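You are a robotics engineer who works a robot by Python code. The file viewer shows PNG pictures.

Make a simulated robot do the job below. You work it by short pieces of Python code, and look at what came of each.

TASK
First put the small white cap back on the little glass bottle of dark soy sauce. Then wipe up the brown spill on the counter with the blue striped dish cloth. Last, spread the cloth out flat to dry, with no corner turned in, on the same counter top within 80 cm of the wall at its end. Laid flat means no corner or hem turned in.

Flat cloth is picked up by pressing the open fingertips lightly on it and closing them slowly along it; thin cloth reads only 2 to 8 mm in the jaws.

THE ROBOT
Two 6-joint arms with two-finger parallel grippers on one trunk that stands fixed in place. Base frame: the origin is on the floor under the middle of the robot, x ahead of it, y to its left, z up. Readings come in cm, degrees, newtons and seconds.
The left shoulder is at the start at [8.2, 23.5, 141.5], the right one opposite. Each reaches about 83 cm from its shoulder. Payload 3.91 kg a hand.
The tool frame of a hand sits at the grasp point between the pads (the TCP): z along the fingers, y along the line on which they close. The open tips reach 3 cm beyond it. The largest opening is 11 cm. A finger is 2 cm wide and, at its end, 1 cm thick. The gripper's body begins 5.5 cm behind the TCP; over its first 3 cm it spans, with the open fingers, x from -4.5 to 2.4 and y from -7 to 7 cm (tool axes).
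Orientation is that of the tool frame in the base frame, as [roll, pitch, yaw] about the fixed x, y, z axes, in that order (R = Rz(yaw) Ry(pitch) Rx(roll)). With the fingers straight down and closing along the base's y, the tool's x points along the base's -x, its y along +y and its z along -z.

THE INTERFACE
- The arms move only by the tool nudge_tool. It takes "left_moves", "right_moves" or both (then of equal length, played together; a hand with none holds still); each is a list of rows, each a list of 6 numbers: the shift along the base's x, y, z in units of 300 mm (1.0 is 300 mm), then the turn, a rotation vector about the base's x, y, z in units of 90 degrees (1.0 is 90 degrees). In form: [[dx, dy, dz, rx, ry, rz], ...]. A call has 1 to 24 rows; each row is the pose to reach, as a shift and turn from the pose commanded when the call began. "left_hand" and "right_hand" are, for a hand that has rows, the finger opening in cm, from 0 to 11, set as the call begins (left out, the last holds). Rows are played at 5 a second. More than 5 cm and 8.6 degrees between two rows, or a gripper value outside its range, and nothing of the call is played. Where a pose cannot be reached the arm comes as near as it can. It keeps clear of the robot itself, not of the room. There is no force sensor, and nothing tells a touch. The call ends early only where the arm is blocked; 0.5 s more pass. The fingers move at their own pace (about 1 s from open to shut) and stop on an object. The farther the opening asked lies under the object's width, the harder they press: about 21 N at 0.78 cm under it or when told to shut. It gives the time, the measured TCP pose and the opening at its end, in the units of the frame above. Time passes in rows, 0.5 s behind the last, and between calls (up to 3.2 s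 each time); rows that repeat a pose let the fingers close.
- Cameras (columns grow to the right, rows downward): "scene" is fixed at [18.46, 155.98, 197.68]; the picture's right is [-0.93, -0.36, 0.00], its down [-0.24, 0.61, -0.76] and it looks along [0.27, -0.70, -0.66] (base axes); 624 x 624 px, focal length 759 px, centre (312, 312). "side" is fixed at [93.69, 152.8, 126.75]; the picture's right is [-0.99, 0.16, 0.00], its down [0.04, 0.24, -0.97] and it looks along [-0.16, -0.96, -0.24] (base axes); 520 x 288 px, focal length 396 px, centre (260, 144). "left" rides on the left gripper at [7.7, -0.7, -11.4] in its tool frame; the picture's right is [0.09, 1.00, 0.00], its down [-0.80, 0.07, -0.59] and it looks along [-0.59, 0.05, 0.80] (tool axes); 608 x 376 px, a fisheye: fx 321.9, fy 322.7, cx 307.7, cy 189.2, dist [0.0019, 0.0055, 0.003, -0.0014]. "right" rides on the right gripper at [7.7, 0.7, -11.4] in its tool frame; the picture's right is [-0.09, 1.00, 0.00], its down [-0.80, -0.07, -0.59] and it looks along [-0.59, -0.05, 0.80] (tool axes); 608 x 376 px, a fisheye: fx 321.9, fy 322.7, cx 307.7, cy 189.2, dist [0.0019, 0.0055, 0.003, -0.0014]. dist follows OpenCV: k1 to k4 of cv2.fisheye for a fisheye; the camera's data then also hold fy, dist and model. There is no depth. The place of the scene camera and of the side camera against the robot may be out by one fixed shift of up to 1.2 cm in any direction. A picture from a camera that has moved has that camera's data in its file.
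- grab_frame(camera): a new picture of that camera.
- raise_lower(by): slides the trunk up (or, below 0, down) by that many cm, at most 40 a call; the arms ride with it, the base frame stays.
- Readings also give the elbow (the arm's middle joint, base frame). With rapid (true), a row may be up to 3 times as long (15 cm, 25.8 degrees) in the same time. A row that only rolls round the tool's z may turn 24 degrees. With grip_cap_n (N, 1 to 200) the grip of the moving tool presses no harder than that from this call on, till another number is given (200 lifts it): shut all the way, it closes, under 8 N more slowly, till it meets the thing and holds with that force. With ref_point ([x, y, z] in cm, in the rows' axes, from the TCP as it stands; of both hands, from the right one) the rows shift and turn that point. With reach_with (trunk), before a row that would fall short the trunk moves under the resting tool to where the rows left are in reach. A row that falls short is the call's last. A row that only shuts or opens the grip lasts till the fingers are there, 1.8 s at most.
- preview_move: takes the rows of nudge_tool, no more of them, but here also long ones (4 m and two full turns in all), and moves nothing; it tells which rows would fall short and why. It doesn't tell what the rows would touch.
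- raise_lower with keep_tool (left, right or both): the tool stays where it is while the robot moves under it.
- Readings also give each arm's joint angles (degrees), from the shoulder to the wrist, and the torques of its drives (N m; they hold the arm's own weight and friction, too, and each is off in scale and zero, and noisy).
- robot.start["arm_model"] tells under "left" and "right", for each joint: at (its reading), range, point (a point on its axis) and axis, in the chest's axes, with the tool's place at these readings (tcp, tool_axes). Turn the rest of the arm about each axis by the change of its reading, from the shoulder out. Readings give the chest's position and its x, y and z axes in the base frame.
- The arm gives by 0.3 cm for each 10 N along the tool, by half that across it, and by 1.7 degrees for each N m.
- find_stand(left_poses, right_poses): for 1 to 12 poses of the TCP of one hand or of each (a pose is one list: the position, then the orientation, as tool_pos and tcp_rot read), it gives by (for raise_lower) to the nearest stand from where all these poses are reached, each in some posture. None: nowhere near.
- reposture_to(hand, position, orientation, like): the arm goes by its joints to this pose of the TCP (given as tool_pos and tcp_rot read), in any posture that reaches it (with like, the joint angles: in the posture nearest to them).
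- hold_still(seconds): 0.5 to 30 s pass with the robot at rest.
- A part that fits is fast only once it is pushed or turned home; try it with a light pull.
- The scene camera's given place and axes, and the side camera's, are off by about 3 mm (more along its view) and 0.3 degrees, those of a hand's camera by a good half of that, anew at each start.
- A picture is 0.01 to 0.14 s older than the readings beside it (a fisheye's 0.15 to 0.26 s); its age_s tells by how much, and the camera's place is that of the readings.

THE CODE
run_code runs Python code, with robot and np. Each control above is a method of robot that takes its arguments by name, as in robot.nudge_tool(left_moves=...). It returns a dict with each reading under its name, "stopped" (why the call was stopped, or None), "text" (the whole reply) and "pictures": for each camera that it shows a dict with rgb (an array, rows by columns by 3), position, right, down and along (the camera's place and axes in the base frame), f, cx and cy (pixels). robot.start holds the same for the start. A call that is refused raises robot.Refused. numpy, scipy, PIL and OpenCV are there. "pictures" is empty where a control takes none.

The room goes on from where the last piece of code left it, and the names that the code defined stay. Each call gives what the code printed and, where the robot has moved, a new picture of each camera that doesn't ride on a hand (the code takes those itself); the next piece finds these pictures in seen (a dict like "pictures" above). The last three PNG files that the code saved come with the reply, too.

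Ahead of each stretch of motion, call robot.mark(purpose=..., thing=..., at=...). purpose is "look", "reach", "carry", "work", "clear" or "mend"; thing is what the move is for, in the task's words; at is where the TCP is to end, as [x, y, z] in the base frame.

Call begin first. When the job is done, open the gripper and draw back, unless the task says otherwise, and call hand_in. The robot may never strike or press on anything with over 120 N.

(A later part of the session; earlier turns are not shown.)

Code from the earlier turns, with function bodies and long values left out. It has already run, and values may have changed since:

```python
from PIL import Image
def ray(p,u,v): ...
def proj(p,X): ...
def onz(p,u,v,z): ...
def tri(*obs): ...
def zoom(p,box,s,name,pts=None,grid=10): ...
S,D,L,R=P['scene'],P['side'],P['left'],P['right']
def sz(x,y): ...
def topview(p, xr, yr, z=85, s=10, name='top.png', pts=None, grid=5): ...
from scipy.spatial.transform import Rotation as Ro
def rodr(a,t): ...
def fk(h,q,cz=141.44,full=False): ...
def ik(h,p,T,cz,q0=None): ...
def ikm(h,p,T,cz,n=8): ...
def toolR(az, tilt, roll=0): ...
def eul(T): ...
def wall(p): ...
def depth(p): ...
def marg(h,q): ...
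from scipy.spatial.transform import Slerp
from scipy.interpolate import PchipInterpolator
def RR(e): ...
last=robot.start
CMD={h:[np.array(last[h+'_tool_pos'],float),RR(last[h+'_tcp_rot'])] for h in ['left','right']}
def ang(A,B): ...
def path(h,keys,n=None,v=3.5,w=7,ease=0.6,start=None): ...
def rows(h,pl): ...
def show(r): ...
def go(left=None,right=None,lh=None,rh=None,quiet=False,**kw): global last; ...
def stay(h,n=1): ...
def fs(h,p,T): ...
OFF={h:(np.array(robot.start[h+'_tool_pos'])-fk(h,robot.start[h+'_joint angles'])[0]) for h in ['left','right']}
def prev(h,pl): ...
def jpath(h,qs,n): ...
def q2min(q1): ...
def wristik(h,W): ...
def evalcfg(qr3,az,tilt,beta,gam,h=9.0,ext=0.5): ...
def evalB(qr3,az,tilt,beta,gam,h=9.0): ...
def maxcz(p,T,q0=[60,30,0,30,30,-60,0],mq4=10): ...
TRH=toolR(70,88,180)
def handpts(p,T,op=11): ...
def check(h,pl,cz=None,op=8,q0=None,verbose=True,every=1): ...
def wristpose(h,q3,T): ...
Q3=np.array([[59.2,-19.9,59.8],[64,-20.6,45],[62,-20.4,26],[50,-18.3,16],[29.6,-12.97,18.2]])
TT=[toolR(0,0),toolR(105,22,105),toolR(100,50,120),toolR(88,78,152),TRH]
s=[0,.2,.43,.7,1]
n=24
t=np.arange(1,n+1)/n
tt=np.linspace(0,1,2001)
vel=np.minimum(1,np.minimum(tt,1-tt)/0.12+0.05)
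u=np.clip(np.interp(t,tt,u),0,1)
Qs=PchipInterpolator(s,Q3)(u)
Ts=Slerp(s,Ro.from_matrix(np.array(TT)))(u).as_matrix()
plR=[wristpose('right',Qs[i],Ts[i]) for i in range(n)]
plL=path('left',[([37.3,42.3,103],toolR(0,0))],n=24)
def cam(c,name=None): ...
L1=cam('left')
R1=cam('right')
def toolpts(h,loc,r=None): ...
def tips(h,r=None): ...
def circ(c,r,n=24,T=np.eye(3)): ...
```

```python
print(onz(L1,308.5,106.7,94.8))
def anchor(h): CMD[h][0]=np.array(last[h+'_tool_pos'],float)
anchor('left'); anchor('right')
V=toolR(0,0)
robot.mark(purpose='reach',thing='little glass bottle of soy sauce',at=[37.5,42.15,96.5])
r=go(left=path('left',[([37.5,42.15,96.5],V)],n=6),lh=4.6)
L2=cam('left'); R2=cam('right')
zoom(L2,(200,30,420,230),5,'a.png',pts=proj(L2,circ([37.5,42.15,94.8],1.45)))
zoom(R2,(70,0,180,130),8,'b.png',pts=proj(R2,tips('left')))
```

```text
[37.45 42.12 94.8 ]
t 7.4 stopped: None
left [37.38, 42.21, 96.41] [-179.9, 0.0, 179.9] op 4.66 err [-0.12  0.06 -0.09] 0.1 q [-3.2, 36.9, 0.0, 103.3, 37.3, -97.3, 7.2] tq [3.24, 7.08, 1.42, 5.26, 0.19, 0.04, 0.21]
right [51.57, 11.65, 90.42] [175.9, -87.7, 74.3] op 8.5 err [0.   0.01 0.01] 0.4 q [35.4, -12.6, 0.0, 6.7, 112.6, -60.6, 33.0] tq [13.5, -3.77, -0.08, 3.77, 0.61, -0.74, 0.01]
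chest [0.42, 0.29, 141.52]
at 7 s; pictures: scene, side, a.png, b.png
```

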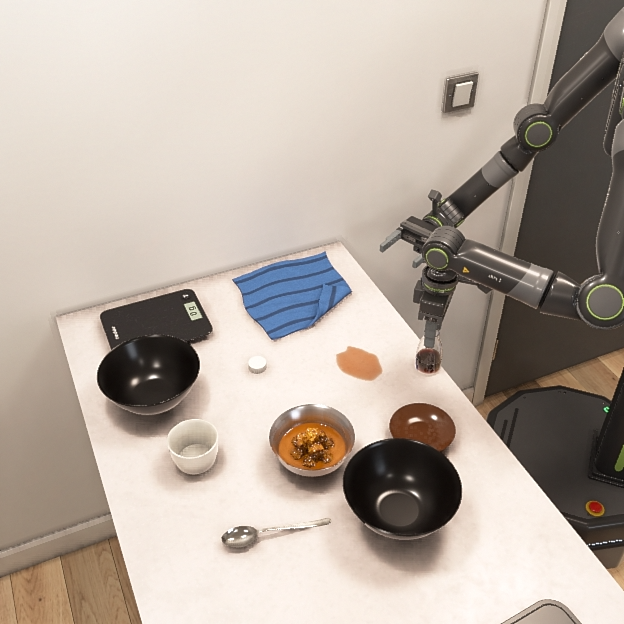

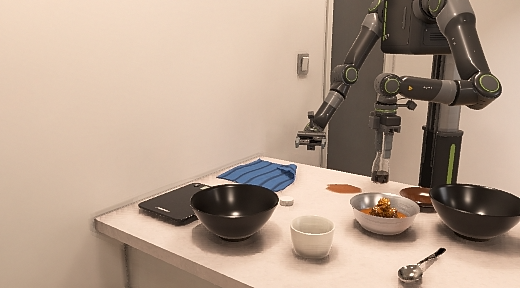

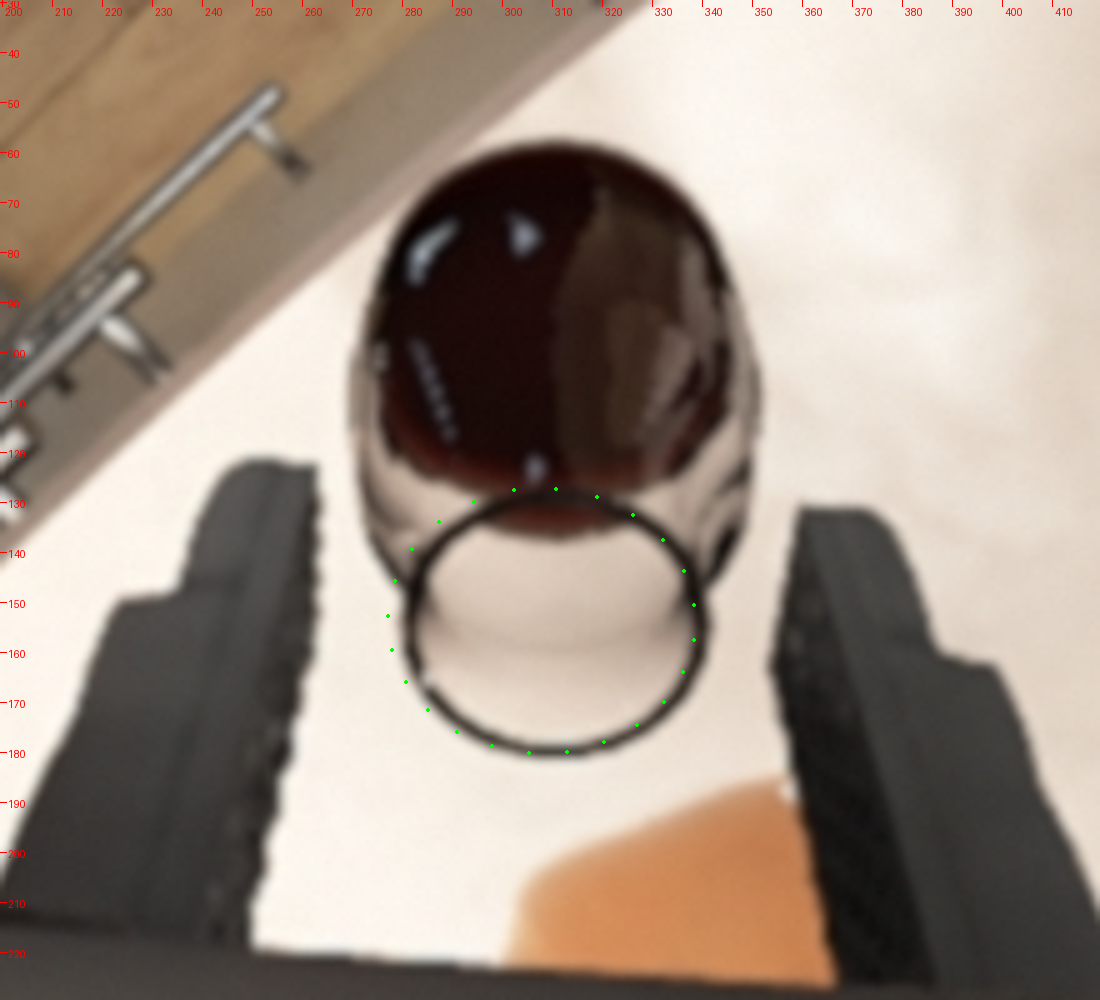

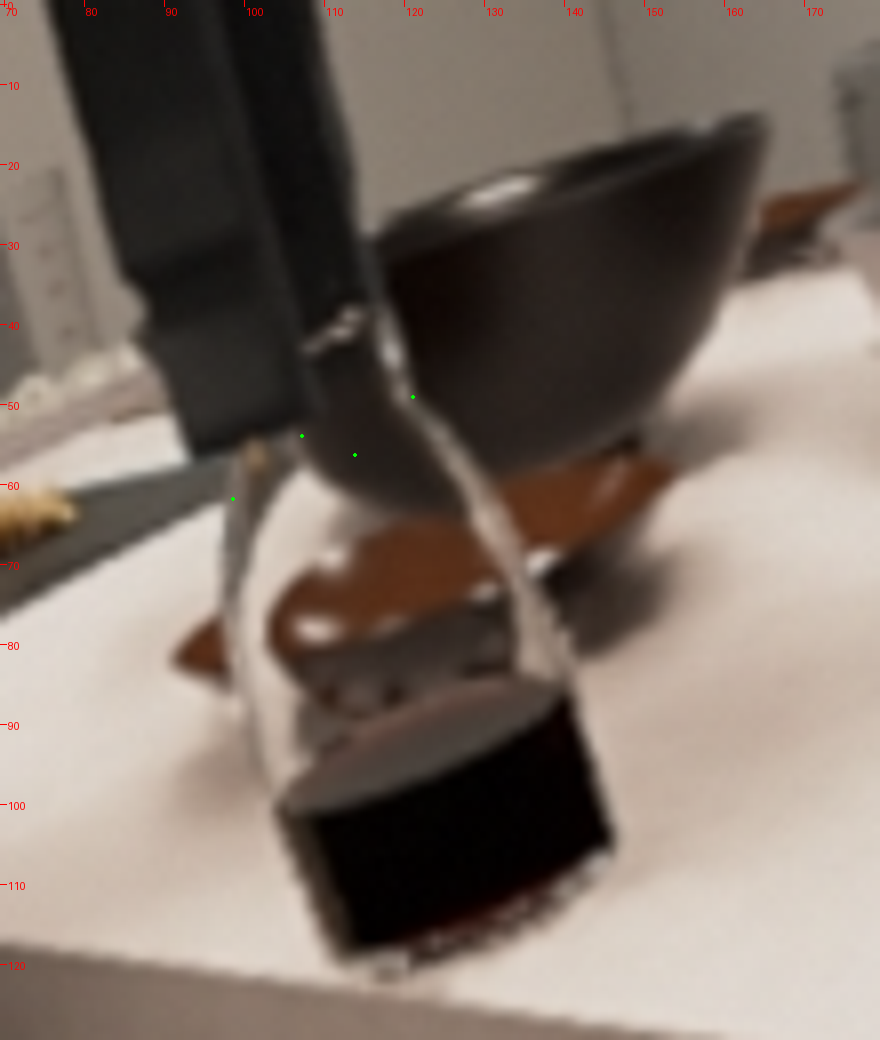

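```python
r=go(left=stay('left',3),lh=0)
HOME=np.array(last['left_tool_pos']); HOMEc=CMD['left'][0].copy()
if 2.4<last['left_opening']<3.4:
    robot.mark(purpose='carry',thing='little glass bottle of soy sauce',at=[52.3,14,99.5])
    r=go(left=path('left',[(HOMEc+[0.3,-0.3,2.6],V)],n=5))
L3=cam('left'); R3=cam('right')
zoom(L3,(200,30,420,230),5,'a.png')
zoom(R3,(70,0,180,130),8,'b.png')
```

```text
t 8.6 stopped: None
left [37.38, 42.2, 96.41] [-179.6, -0.1, 179.9] op 3.06 err [-0.12  0.05 -0.09] 0.4 q [-3.1, 36.9, 0.0, 103.2, 37.6, -97.3, 7.1] tq [3.03, 7.12, 1.55, 5.1, 0.11, 0.01, 0.2]
right [51.57, 11.65, 90.42] [175.9, -87.7, 74.3] op 8.5 err [0.   0.01 0.01] 0.4 q [35.4, -12.6, 0.0, 6.7, 112.6, -60.6, 33.0] tq [12.88, -3.74, -0.05, 3.21, 0.57, -0.76, -0.06]
chest [0.41, 0.3, 141.52]
t 10.0 stopped: None
left [37.68, 41.82, 99.16] [-179.7, -0.1, 179.9] op 3.06 err [-0.12 -0.03  0.06] 0.3 q [-2.1, 39.1, 0.0, 106.9, 40.2, -100.9, 10.2] tq [4.72, 7.01, 1.77, 5.26, 0.17, -0.16, 0.22]
right [51.57, 11.66, 90.41] [176.0, -87.7, 74.2] op 8.5 err [0.   0.02 0.  ] 0.4 q [35.4, -12.6, 0.0, 6.7, 112.6, -60.6, 33.0] tq [13.33, -4.19, 0.16, 3.41, 0.56, -0.71, 0.02]
chest [0.43, 0.33, 141.51]
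at 10 s; pictures: scene, side, a.png, b.png
```

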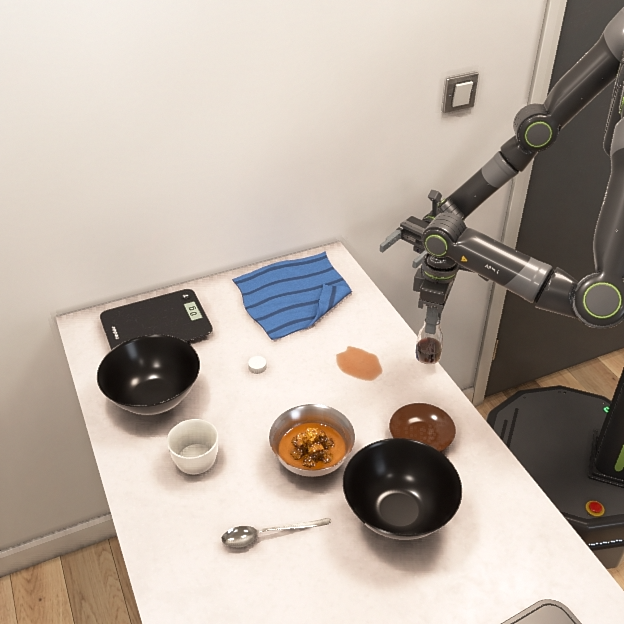

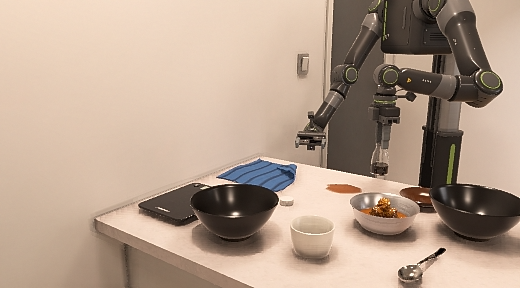

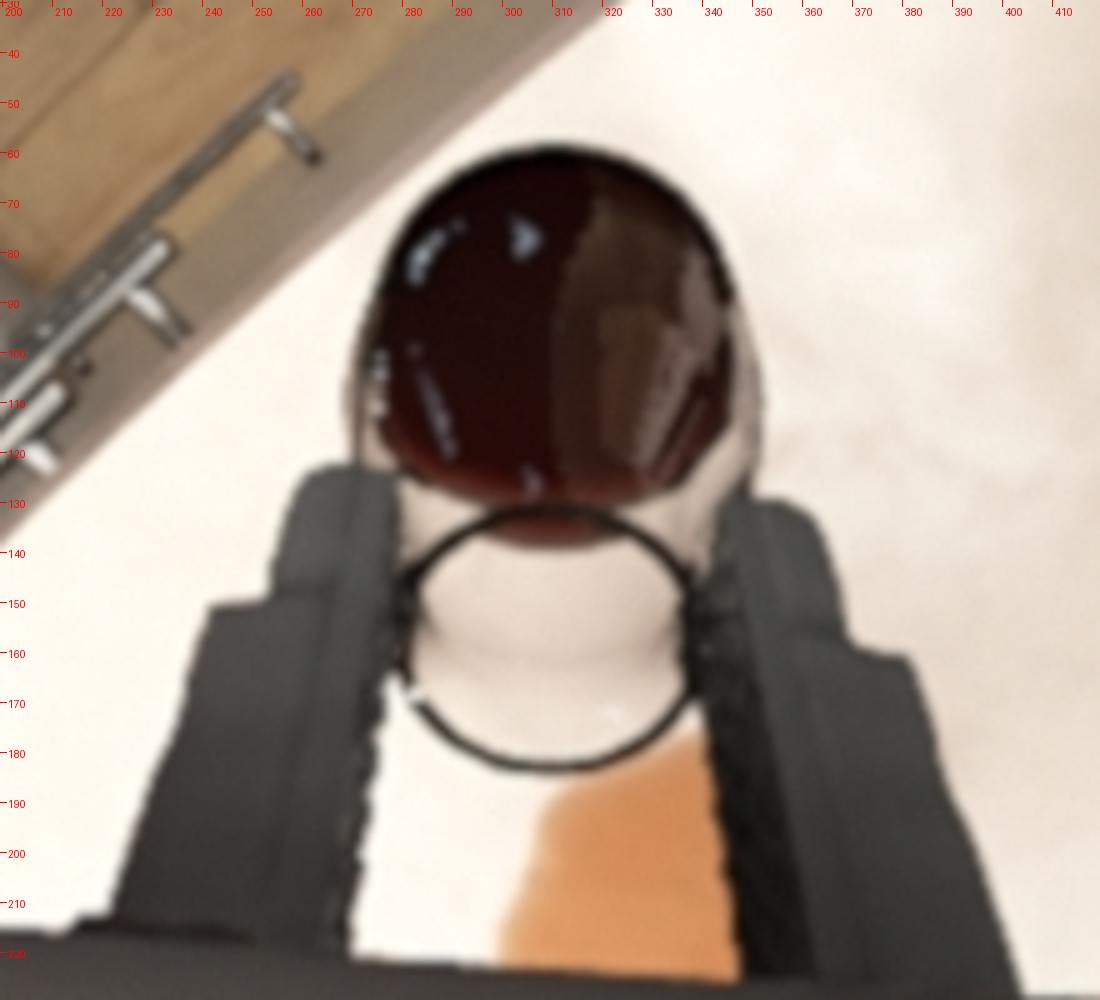

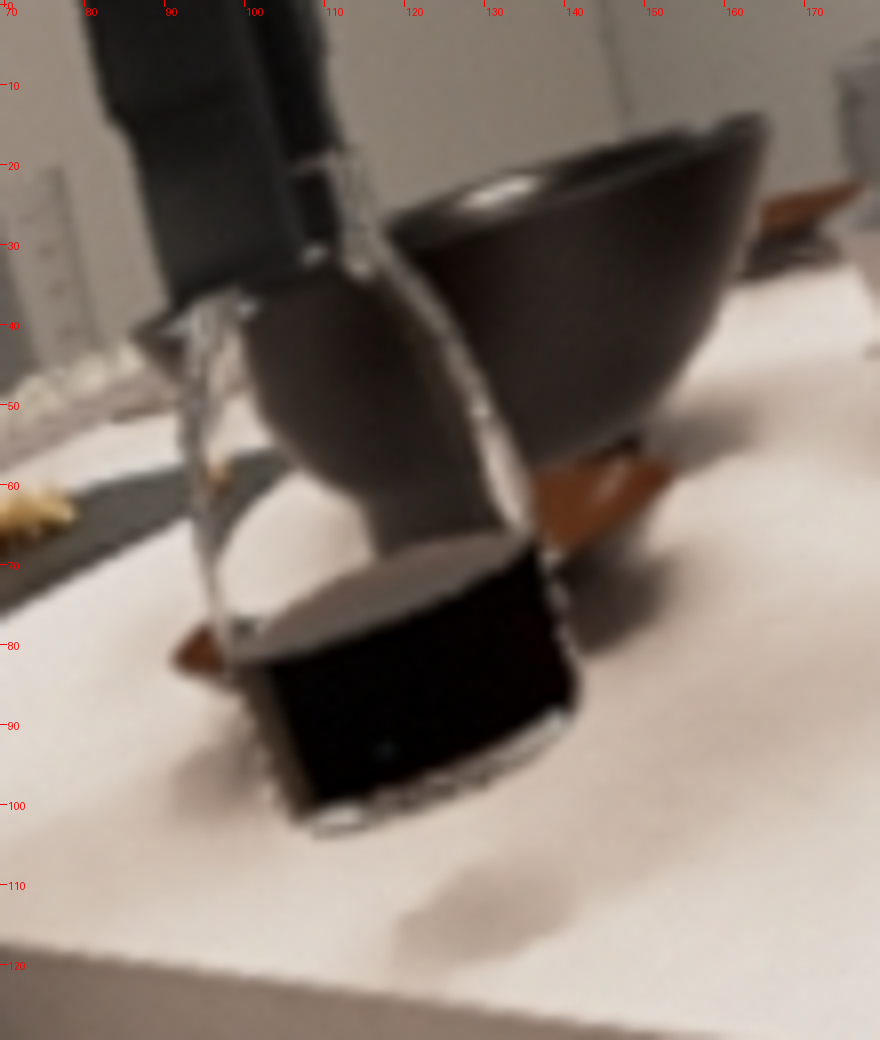

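```python
zR=RR(last['right_tcp_rot'])[:,2]; pR=np.array(last['right_tool_pos'])
BAX=pR+0.8*zR; print(BAX,zR)
tgt=np.array([BAX[0]+0.05,BAX[1],98.6])
pl=path('left',[([47,32,99.3],V),([53.6,21.5,98.9],V),(tgt+[1.6,4.4,0],V),(tgt,V)],n=24)
check('left',pl,op=3,every=3); t=prev('left',pl); print(t)
if t.startswith('every'):
    robot.mark(purpose='carry',thing='little glass bottle of soy sauce',at=tgt.tolist())
    r=go(left=pl)
L4=cam('left'); R4=cam('right')
zoom(L4,(150,0,470,240),4,'a.png')
zoom(R4,(150,0,470,240),4,'b.png')
```

```text
[51.84 12.41 90.38] [ 0.34  0.94 -0.04]
0 [38.1 41.6 99.1] [  -1.   38.    0.  107.   39. -102.   10.] e0.00 m13 q2m 50.1 wall hand 40.3 wrist 46.9 depth 9.5 zmin 96.1 elb [ 10.  45. 114.] step 0.4 0.0
3 [41.2 38.6 99.2] [   4.   31.    0.  105.   33. -107.    9.] e0.00 m8 q2m 43.3 wall hand 36.0 wrist 42.6 depth 9.6 zmin 96.2 elb [ 13.  42. 112.] step 1.6 0.0
6 [44.5 35.  99.3] [  10.   24.    0.  101.   25. -110.    7.] e0.00 m5 q2m 35.8 wall hand 31.1 wrist 37.8 depth 9.4 zmin 96.3 elb [ 17.  38. 110.] step 1.6 0.0
9 [47.6 31.3 99.3] [  15.   17.    0.   97.   18. -112.    6.] e0.00 m3 q2m 28.4 wall hand 26.3 wrist 33.0 depth 8.9 zmin 96.3 elb [ 20.  34. 109.] step 1.6 0.0
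12 [51.  27.3 99.2] [  21.   11.    0.   91.   12. -111.    5.] e0.00 m4 q2m 21.8 wall hand 21.1 wrist 27.8 depth 8.5 zmin 96.2 elb [ 23.  30. 110.] step 1.8 0.0
15 [53.4 23.1 99. ] [  25.    5.    0.   85.    6. -109.    6.] e0.00 m6 q2m 17.3 wall hand 16.4 wrist 23.1 depth 7.2 zmin 96.0 elb [ 25.  26. 110.] step 1.6 0.0
18 [53.6 18.4 98.7] [  26.   -2.    0.   84.   -0. -108.    7.] e0.00 m7 q2m 11.0 wall hand 13.0 wrist 19.6 depth 4.0 zmin 95.7 elb [ 26.  22. 110.] step 1.7 0.0
21 [52.6 13.7 98.6] [  25.   -9.    0.   84.   -7. -108.    7.] e0.00 m7 q2m 3.9 wall hand 10.4 wrist 17.0 depth 0.0 zmin 95.6 elb [ 25.  18. 110.] step 1.6 0.0
23 [51.9 12.4 98.6] [  24.  -11.    0.   85.   -9. -108.    7.] e0.00 m7 q2m 1.3 wall hand 9.9 wrist 16.6 depth -1.4 zmin 95.6 elb [ 24.  16. 110.] step 0.4 0.0
every row is in reach
t 15.2 stopped: None
left [51.74, 12.42, 98.67] [-179.9, 0.2, -180.0] op 3.06 err [-0.15  0.01  0.07] 0.2 q [23.7, -10.6, 0.0, 85.4, -9.0, -107.9, 6.9] tq [10.02, -1.87, 1.63, 6.98, 0.29, 0.05, 0.16]
right [51.63, 11.66, 90.51] [176.3, -87.7, 73.9] op 8.5 err [0.06 0.02 0.1 ] 0.4 q [35.4, -12.7, 0.0, 6.6, 112.6, -60.5, 32.9] tq [13.71, -4.39, 0.42, 3.13, 0.58, -0.65, 0.06]
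chest [0.67, 0.0, 141.49]
at 15 s; pictures: scene, side, a.png, b.png
```

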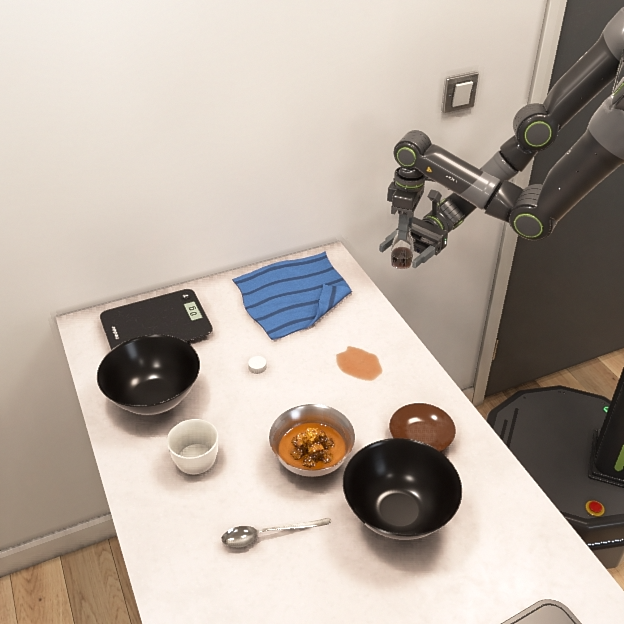

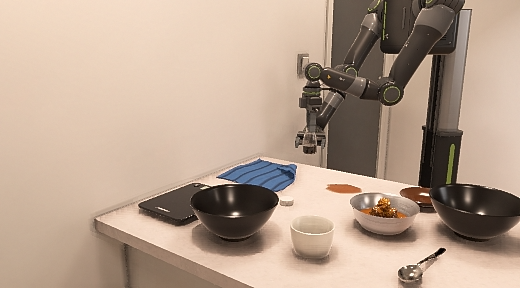

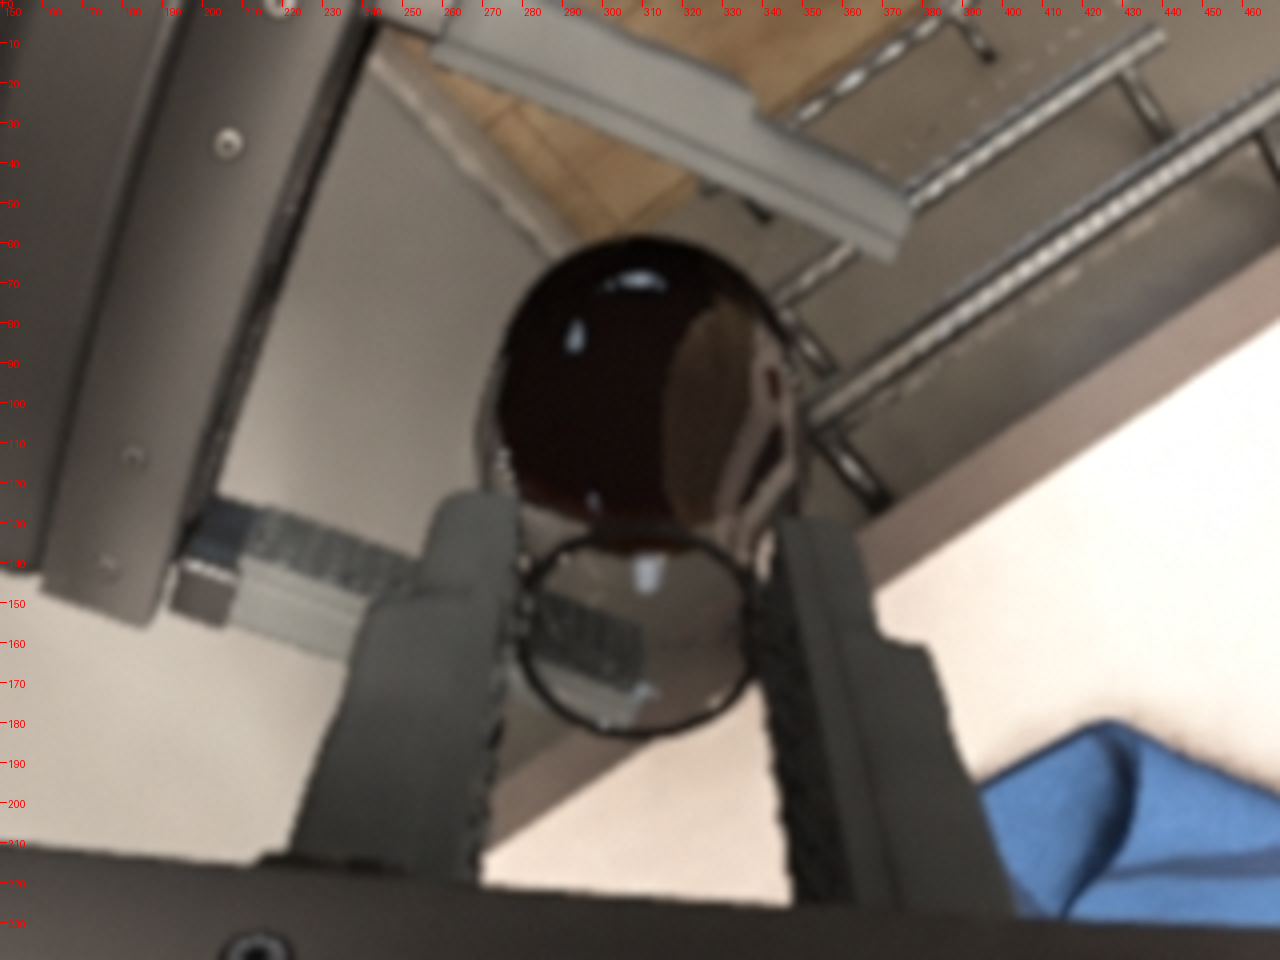

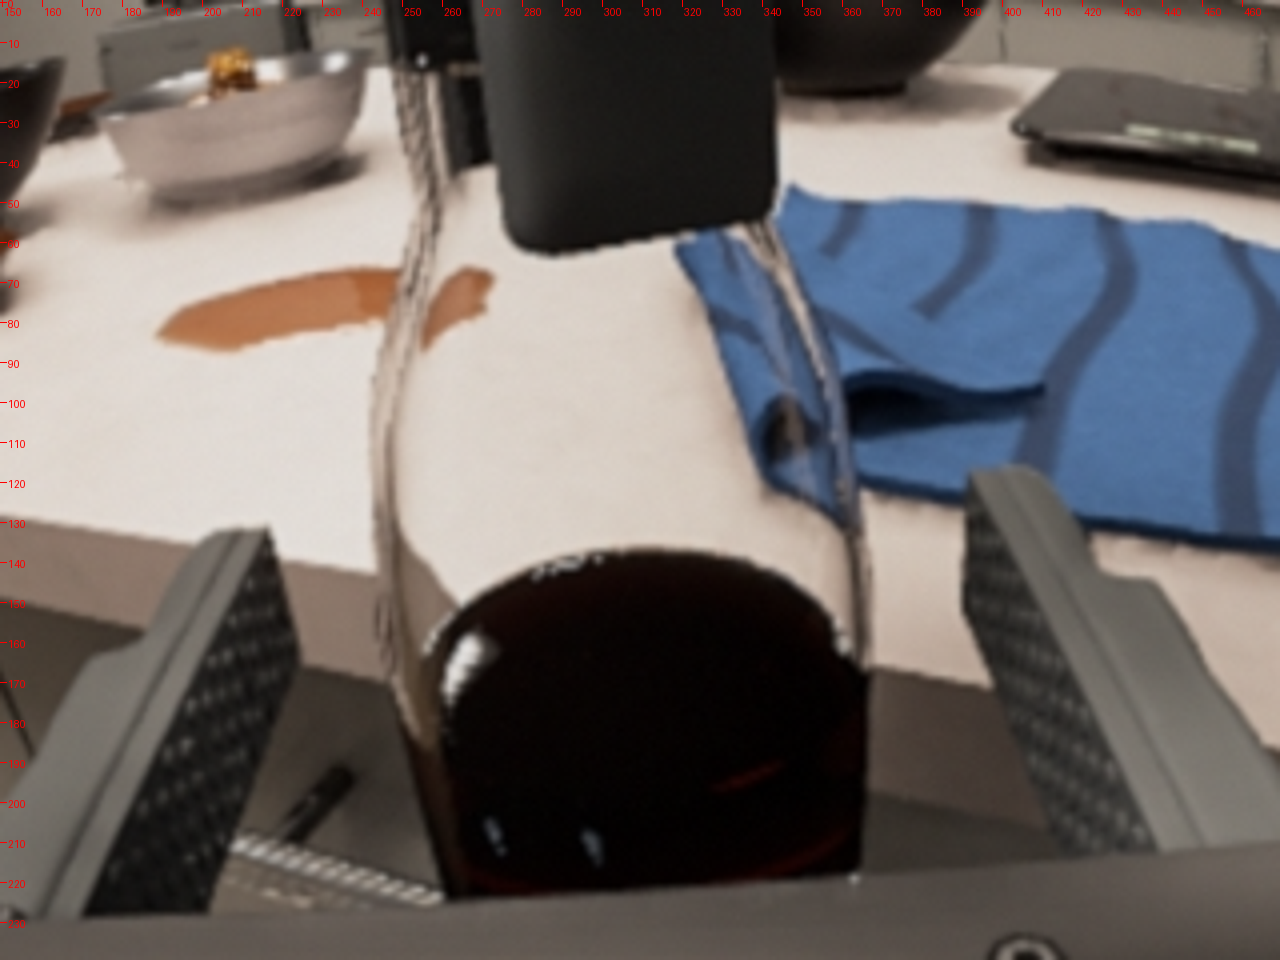

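```python
robot.mark(purpose='reach',thing='little glass bottle of soy sauce',at=last['right_tool_pos'])
r=go(right=stay('right',4),rh=0)
L5=cam('left'); R5=cam('right')
zoom(L5,(150,0,470,240),4,'a.png')
zoom(R5,(150,0,470,240),4,'b.png')
zoom(L5,(300,0,608,240),4,'c.png',grid=20)
X,e=tri((L3,221,91),(R4,219,212)); print(X,e,depth(X))
X,e=tri((L3,221,91),(L1,207,105)); print(X,e,depth(X))
for z in [80,78,76,74]:
    X=onz(L4,353,103,z); Y=onz(R4,235,217,z); print(z,X,depth(X).round(1),Y,depth(Y).round(1))
```

```text
t 17.0 stopped: None
left [51.71, 12.41, 98.69] [-179.9, 0.1, 179.9] op 3.06 err [-0.18 -0.    0.09] 0.2 q [23.7, -10.6, 0.0, 85.4, -9.0, -108.0, 6.9] tq [10.5, -1.58, 1.79, 6.55, 0.22, 0.38, 0.23]
right [51.6, 11.62, 90.49] [-175.9, -87.8, 65.9] op 5.27 err [ 0.03 -0.02  0.08] 0.3 q [35.1, -12.7, 0.0, 7.0, 112.6, -60.4, 33.3] tq [12.86, -4.57, -0.18, 3.39, 0.43, -0.98, 0.03]
chest [0.66, -0.01, 141.5]
[44.75 31.7  73.26] [1.28, 1.28] 0.5303300858899106
[ 22.87  46.38 130.45] [0.06, 0.06] -4.560838738653233
80 [55.32 17.14 80.  ] -2.3 [47.92 22.87 80.  ] -3.5
78 [56.06 17.5  78.  ] -1.5 [47.85 25.19 78.  ] -1.9
76 [56.81 17.86 76.  ] -0.7 [47.78 27.52 76.  ] -0.3
74 [57.56 18.22 74.  ] 0.1 [47.71 29.84 74.  ] 1.3
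at 17 s; pictures: scene, side, a.png, b.png, c.png
```

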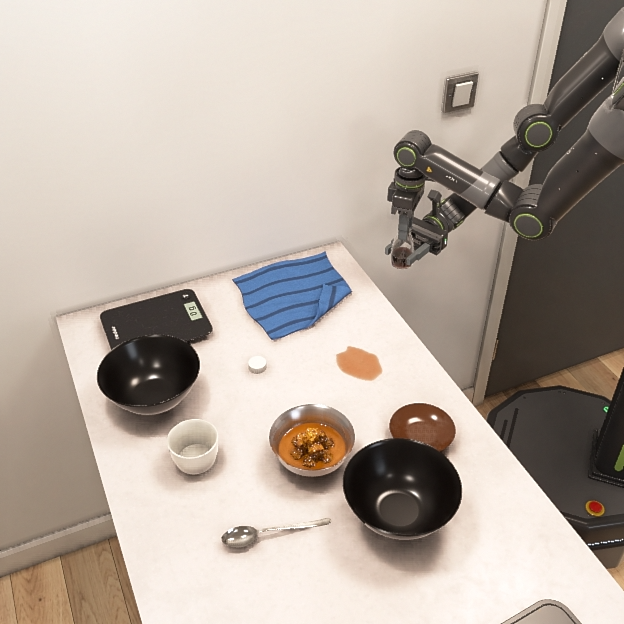

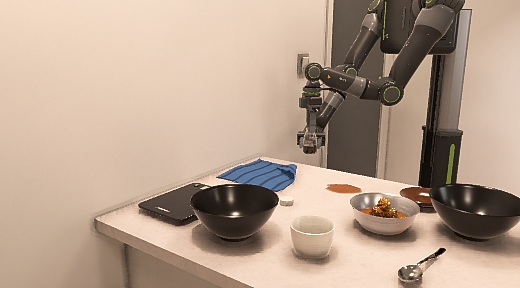

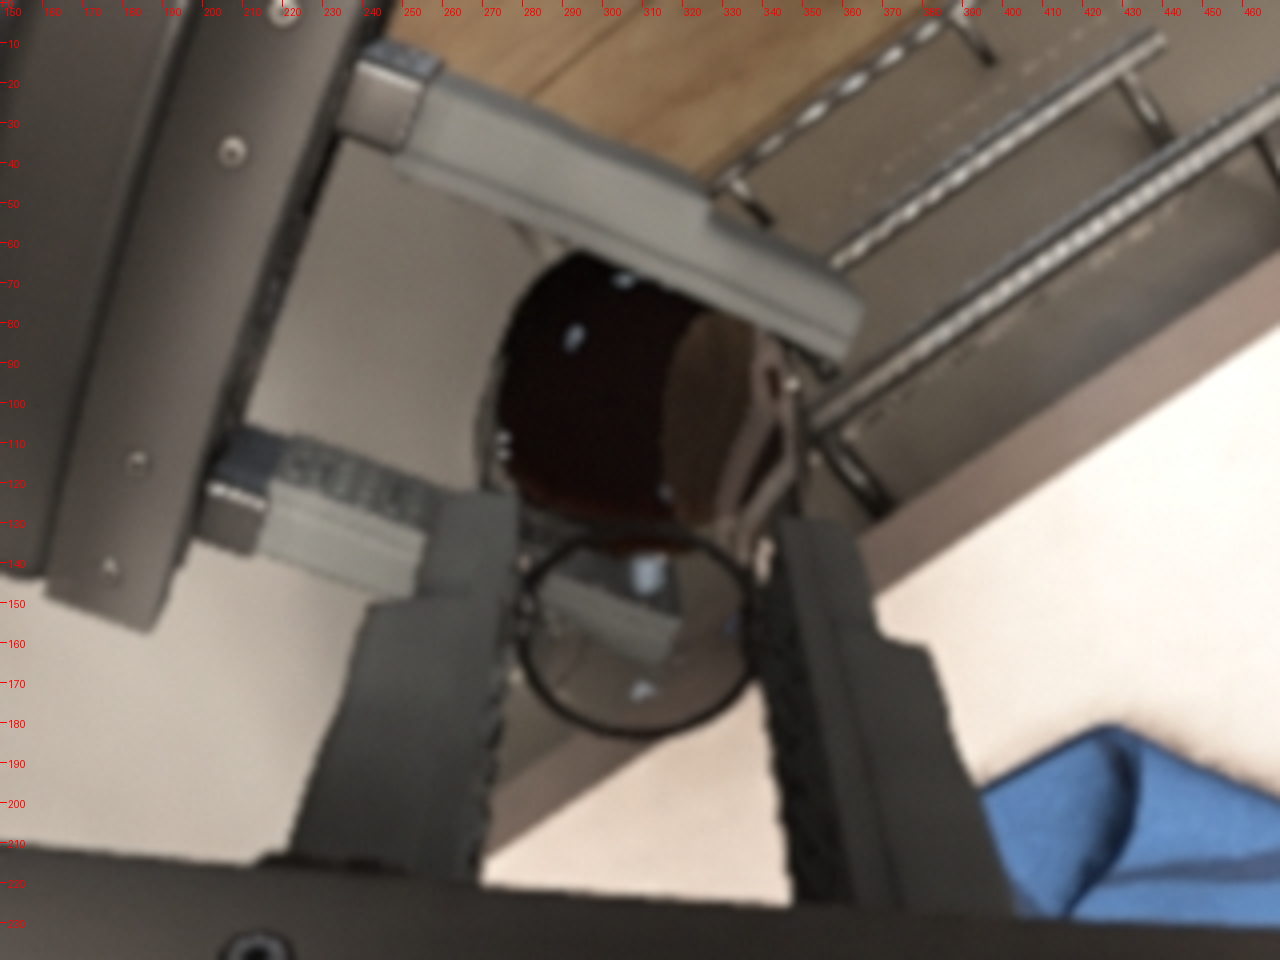

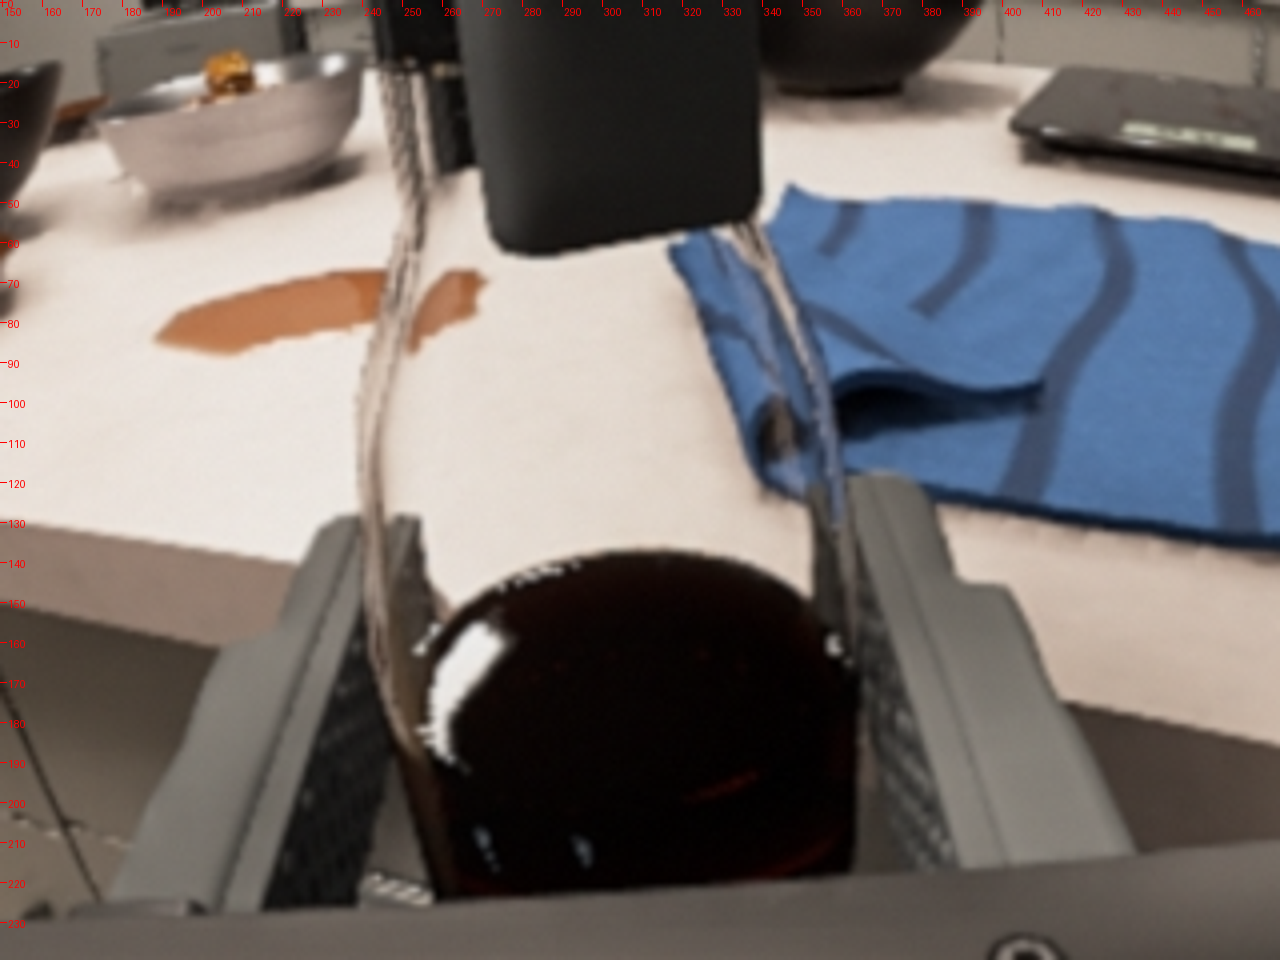

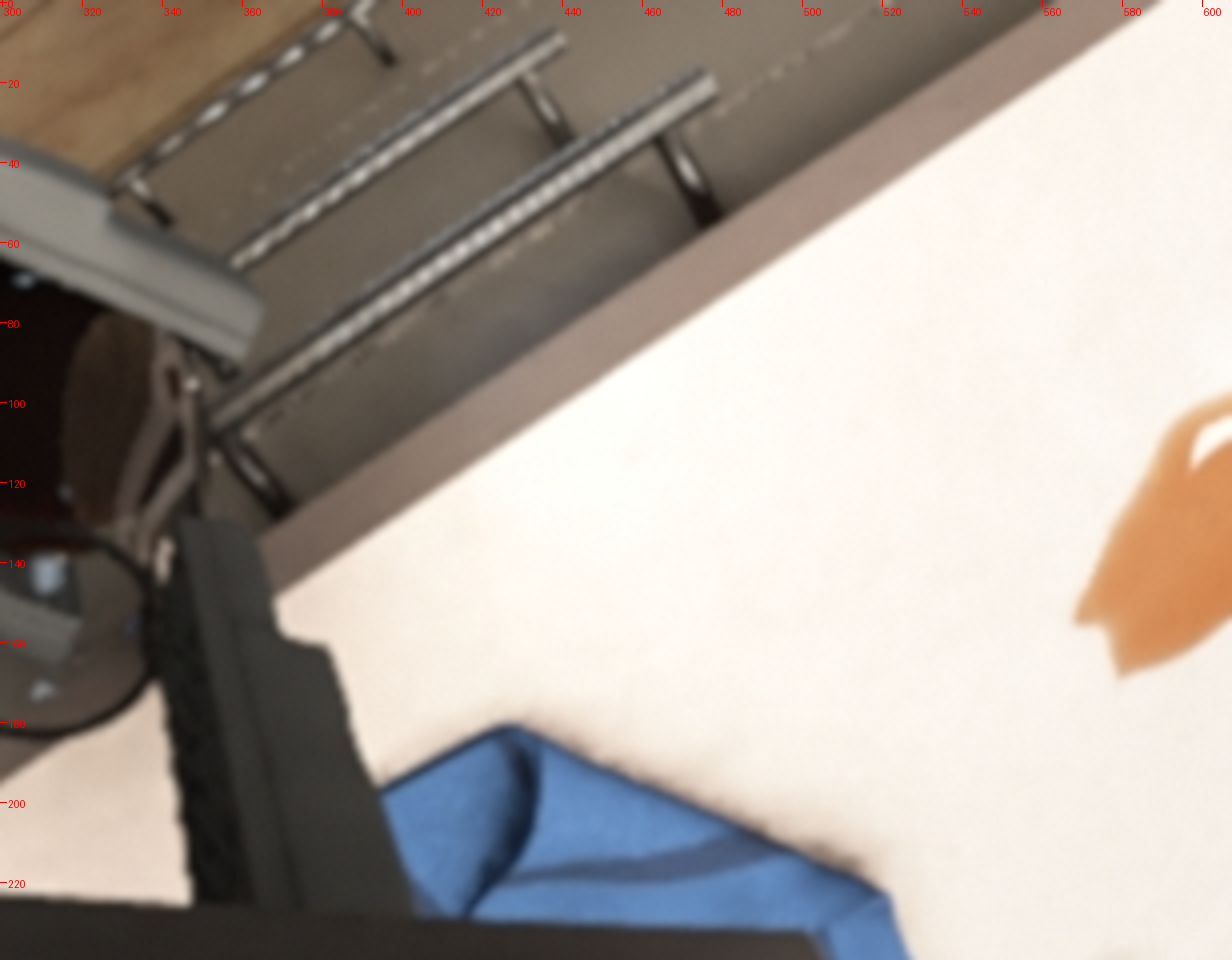

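```python
print(tri((L,279,142),(L5,568,155)),tri((L,300,152),(L5,579.5,168.5)),tri((L1,297,212),(L5,568,155)))
HAND=dict(left=np.array(last['left_tool_pos']),right=np.array(last['right_tool_pos']),cl=CMD['left'][0].copy(),chest=last['chest position'])
TC=toolR(27,30); azv=np.array([np.cos(np.radians(27)),np.sin(np.radians(27)),0])
CAP=np.array([70.6,55.2,85])
G=CAP-1.1*azv+[0,0,3.3]
pre=G-4.0*TC[:,2]+[0,0,13]
p0=CMD['left'][0].copy()
pl=stay('left',2)+path('left',[(p0+[0.1,0.5,2.8],V),(p0+[2.5,6,4.2],toolR(3,5)),([61,34,104.5],toolR(15,18)),(pre,TC)],n=21)
check('left',pl,op=6,every=3); t=prev('left',pl); print(t)
print(prev('left',pl+[(G+[0,0,13],TC)]))
```

```text
(array([55.19, 42.37, 84.8 ]), [0.08, 0.08]) (array([56.67, 45.74, 84.79]), [0.05, 0.05]) (array([55.2 , 42.3 , 84.86]), [0.05, 0.05])
0 [51.9 12.4 98.6] [  24.  -11.    0.   85.   -9. -108.    7.] e0.00 m7 q2m 1.3 wall hand 9.9 wrist 16.6 depth -1.4 zmin 95.6 elb [ 24.  16. 110.] step 0.0 0.0
3 [ 52.   12.8 101.1] [  25.  -11.    0.   88.   -9. -113.    7.] e0.00 m2 q2m 2.1 wall hand 10.1 wrist 16.8 depth -1.1 zmin 98.1 elb [ 25.  16. 111.] step 1.7 0.0
6 [ 54.7  19.  102.9] [  27.   -1.    0.   91.   -0. -111.   10.] e0.00 m4 q2m 12.2 wall hand 12.8 wrist 20.5 depth 4.6 zmin 99.8 elb [ 26.  22. 111.] step 2.7 2.4
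9 [ 57.7  25.9 103.9] [  28.    9.    0.   89.    7. -105.   15.] e0.00 m10 q2m 22.6 wall hand 15.6 wrist 24.1 depth 10.7 zmin 100.7 elb [ 27.  28. 112.] step 2.5 2.6
12 [ 60.5  32.8 104.5] [ 29.  18.   0.  85.  14. -97.  18.] e0.00 m18 q2m 31.9 wall hand 18.5 wrist 27.7 depth 16.7 zmin 101.3 elb [ 28.  33. 113.] step 2.5 2.6
15 [ 63.2  39.8 104.6] [ 30.  26.   0.  77.  18. -87.  19.] e0.00 m28 q2m 39.8 wall hand 21.6 wrist 31.0 depth 22.9 zmin 101.5 elb [ 28.  38. 115.] step 2.5 2.0
18 [ 65.6  46.9 104.7] [ 33.  31.   0.  66.  21. -77.  19.] e0.00 m38 q2m 46.4 wall hand 24.8 wrist 34.3 depth 29.6 zmin 101.6 elb [ 29.  40. 118.] step 2.5 2.0
21 [ 67.7  53.2 104.8] [ 38.  35.   0.  52.  22. -66.  16.] e0.00 m49 q2m 51.5 wall hand 27.8 wrist 37.2 depth 35.4 zmin 101.7 elb [ 31.  42. 121.] step 1.6 1.3
22 [ 67.8  53.8 104.8] [ 38.  36.   0.  51.  23. -65.  16.] e0.00 m49 q2m 52.0 wall hand 28.1 wrist 37.5 depth 36.0 zmin 101.7 elb [ 31.  42. 121.] step 0.6 0.5
every row is in reach
every row is in reach
at 17 s; pictures: scene, side
```

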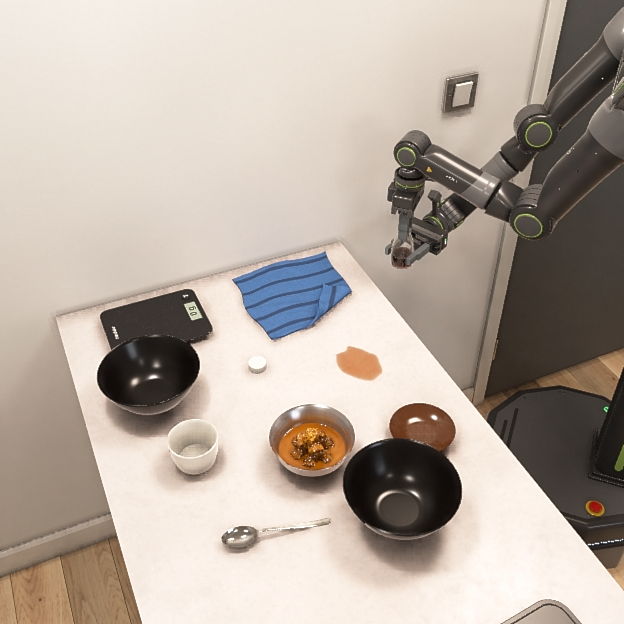

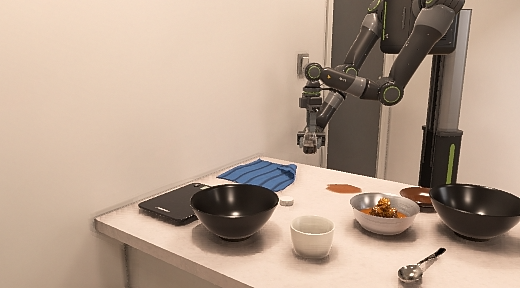

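```python
robot.mark(purpose='reach',thing='small white cap',at=G.round(1).tolist())
r=go(left=stay('left',1)+pl,lh=6.0)
L6=cam('left'); R6=cam('right')
zoom(L6,(0,0,608,376),2,'a.png',grid=50,pts=proj(L6,circ(CAP+[0,0,1.4],1.9)))
zoom(R6,(150,0,470,240),4,'b.png')
```

```text
t 22.8 stopped: None
left [67.84, 53.83, 104.69] [-179.8, 30.0, -152.9] op 6.01 err [ 0.    0.04 -0.07] 0.2 q [37.9, 35.8, 0.0, 50.6, 23.1, -64.4, 15.7] tq [12.8, 7.83, 1.25, 6.26, 0.03, 0.52, 0.22]
right [51.62, 11.78, 90.43] [-177.7, -87.7, 67.7] op 5.27 err [0.05 0.14 0.02] 0.3 q [35.0, -12.7, 0.0, 7.1, 112.6, -60.5, 33.2] tq [14.16, -4.21, 0.27, 3.73, 0.71, -0.95, 0.01]
chest [0.69, 0.32, 141.52]
at 23 s; pictures: scene, side, a.png, b.png
```

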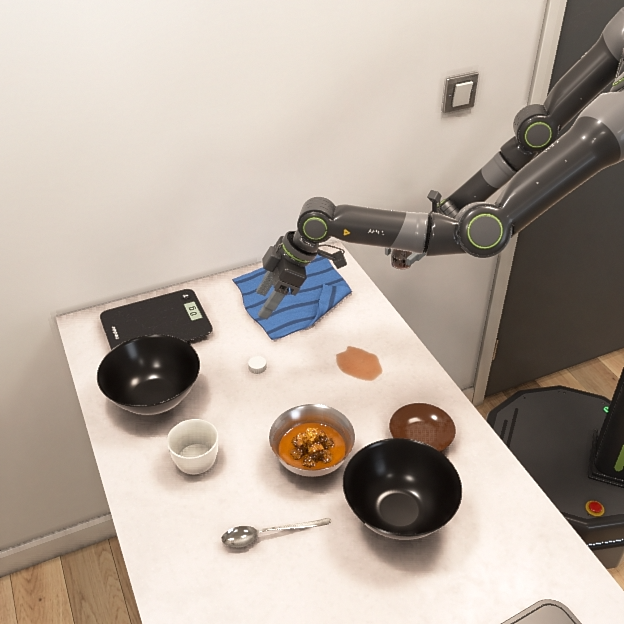

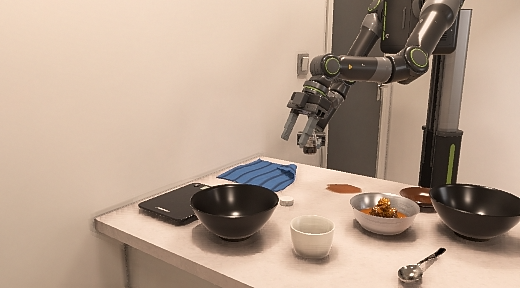

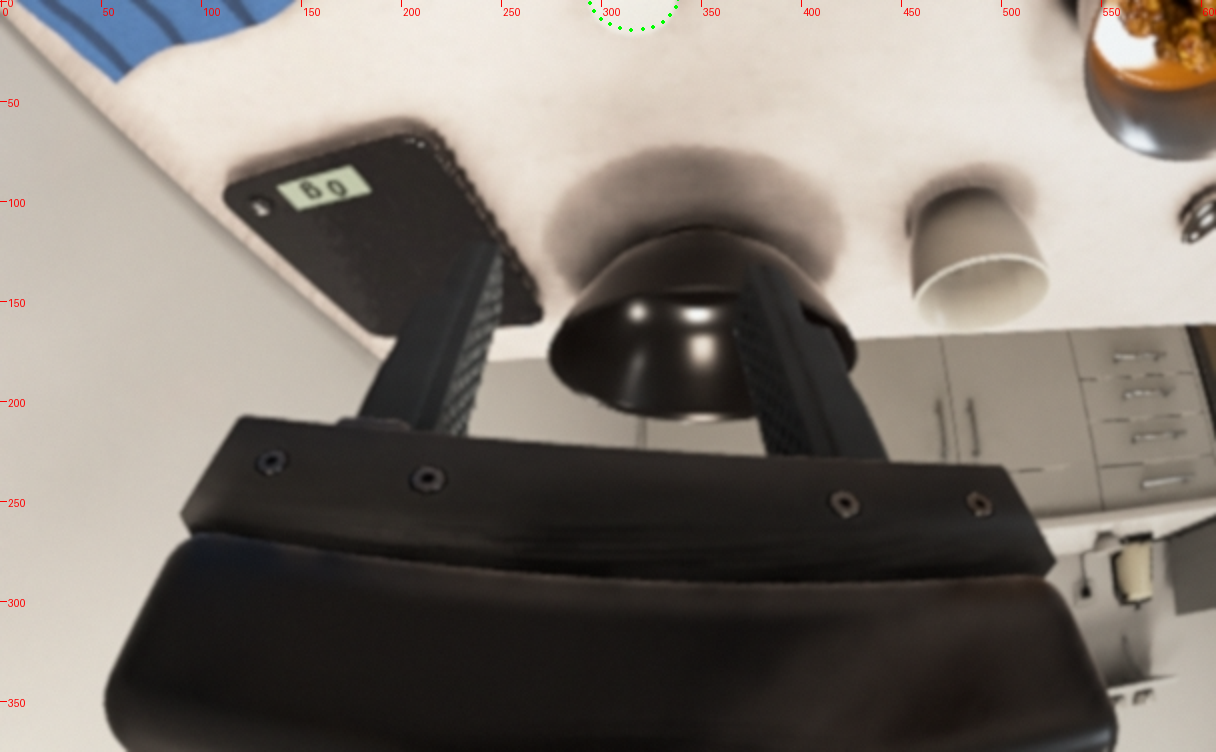

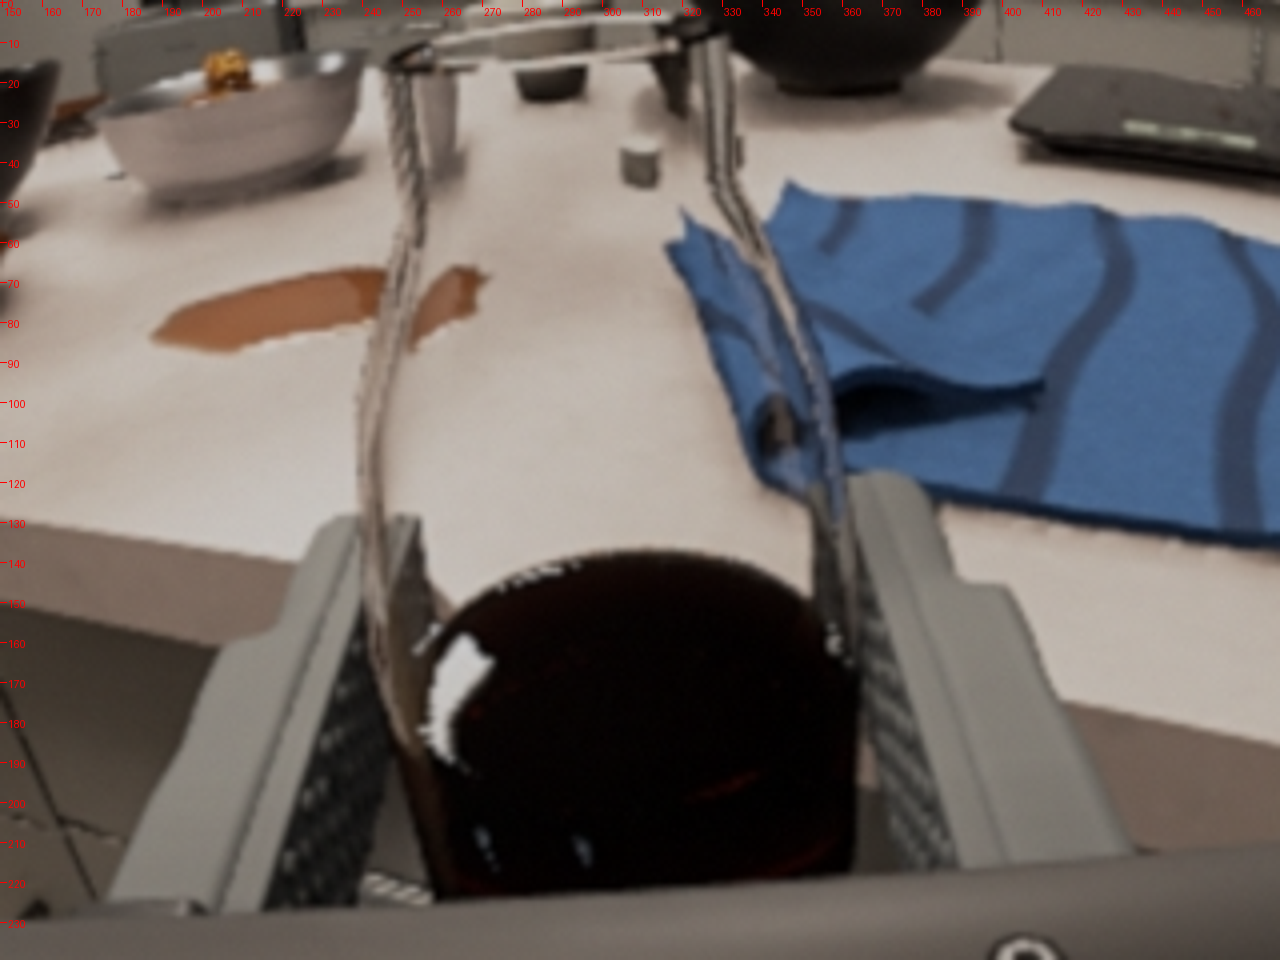

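```python
def trunk(by,**kw):
    global last
    r=robot.raise_lower(by=by,**kw); last=r
    for h in ['left','right']:
        if kw.get('keep_tool') not in (h,'both'): CMD[h][0]=CMD[h][0]+[0,0,by]
    if r['stopped']: print('STOP',r['text'])
    show(r); return r
print(depth(handpts(np.array(last['right_tool_pos']),RR(last['right_tcp_rot']),5.3)).max())
robot.mark(purpose='reach',thing='small white cap',at=G.round(1).tolist())
r=trunk(-13)
L7=cam('left'); R7=cam('right')
zoom(L7,(220,30,400,180),7,'a.png',pts=proj(L7,np.r_[circ(CAP+[0,0,1.3],1.9),circ(CAP+[0,0,-.2],1.9)]))
zoom(R7,(0,0,608,376),2,'b.png',grid=50)
```

```text
-4.401246957203552
t 24.8 stopped: None
left [67.82, 53.8, 91.64] [-179.9, 30.1, -152.9] op 6.01 err [-0.02  0.01 -0.12] 0.1 q [37.9, 35.7, 0.0, 50.3, 23.0, -64.0, 15.6] tq [12.84, 7.85, 1.63, 6.25, -0.03, 0.46, 0.21]
right [51.56, 11.75, 77.61] [-178.7, -87.6, 68.7] op 5.27 err [-0.01  0.11  0.2 ] 0.4 q [35.1, -12.7, 0.0, 6.9, 112.7, -60.3, 33.0] tq [13.5, -4.32, 0.22, 3.85, 0.81, -0.93, 0.0]
chest [0.54, 0.3, 128.67]
at 25 s; pictures: scene, side, a.png, b.png
```

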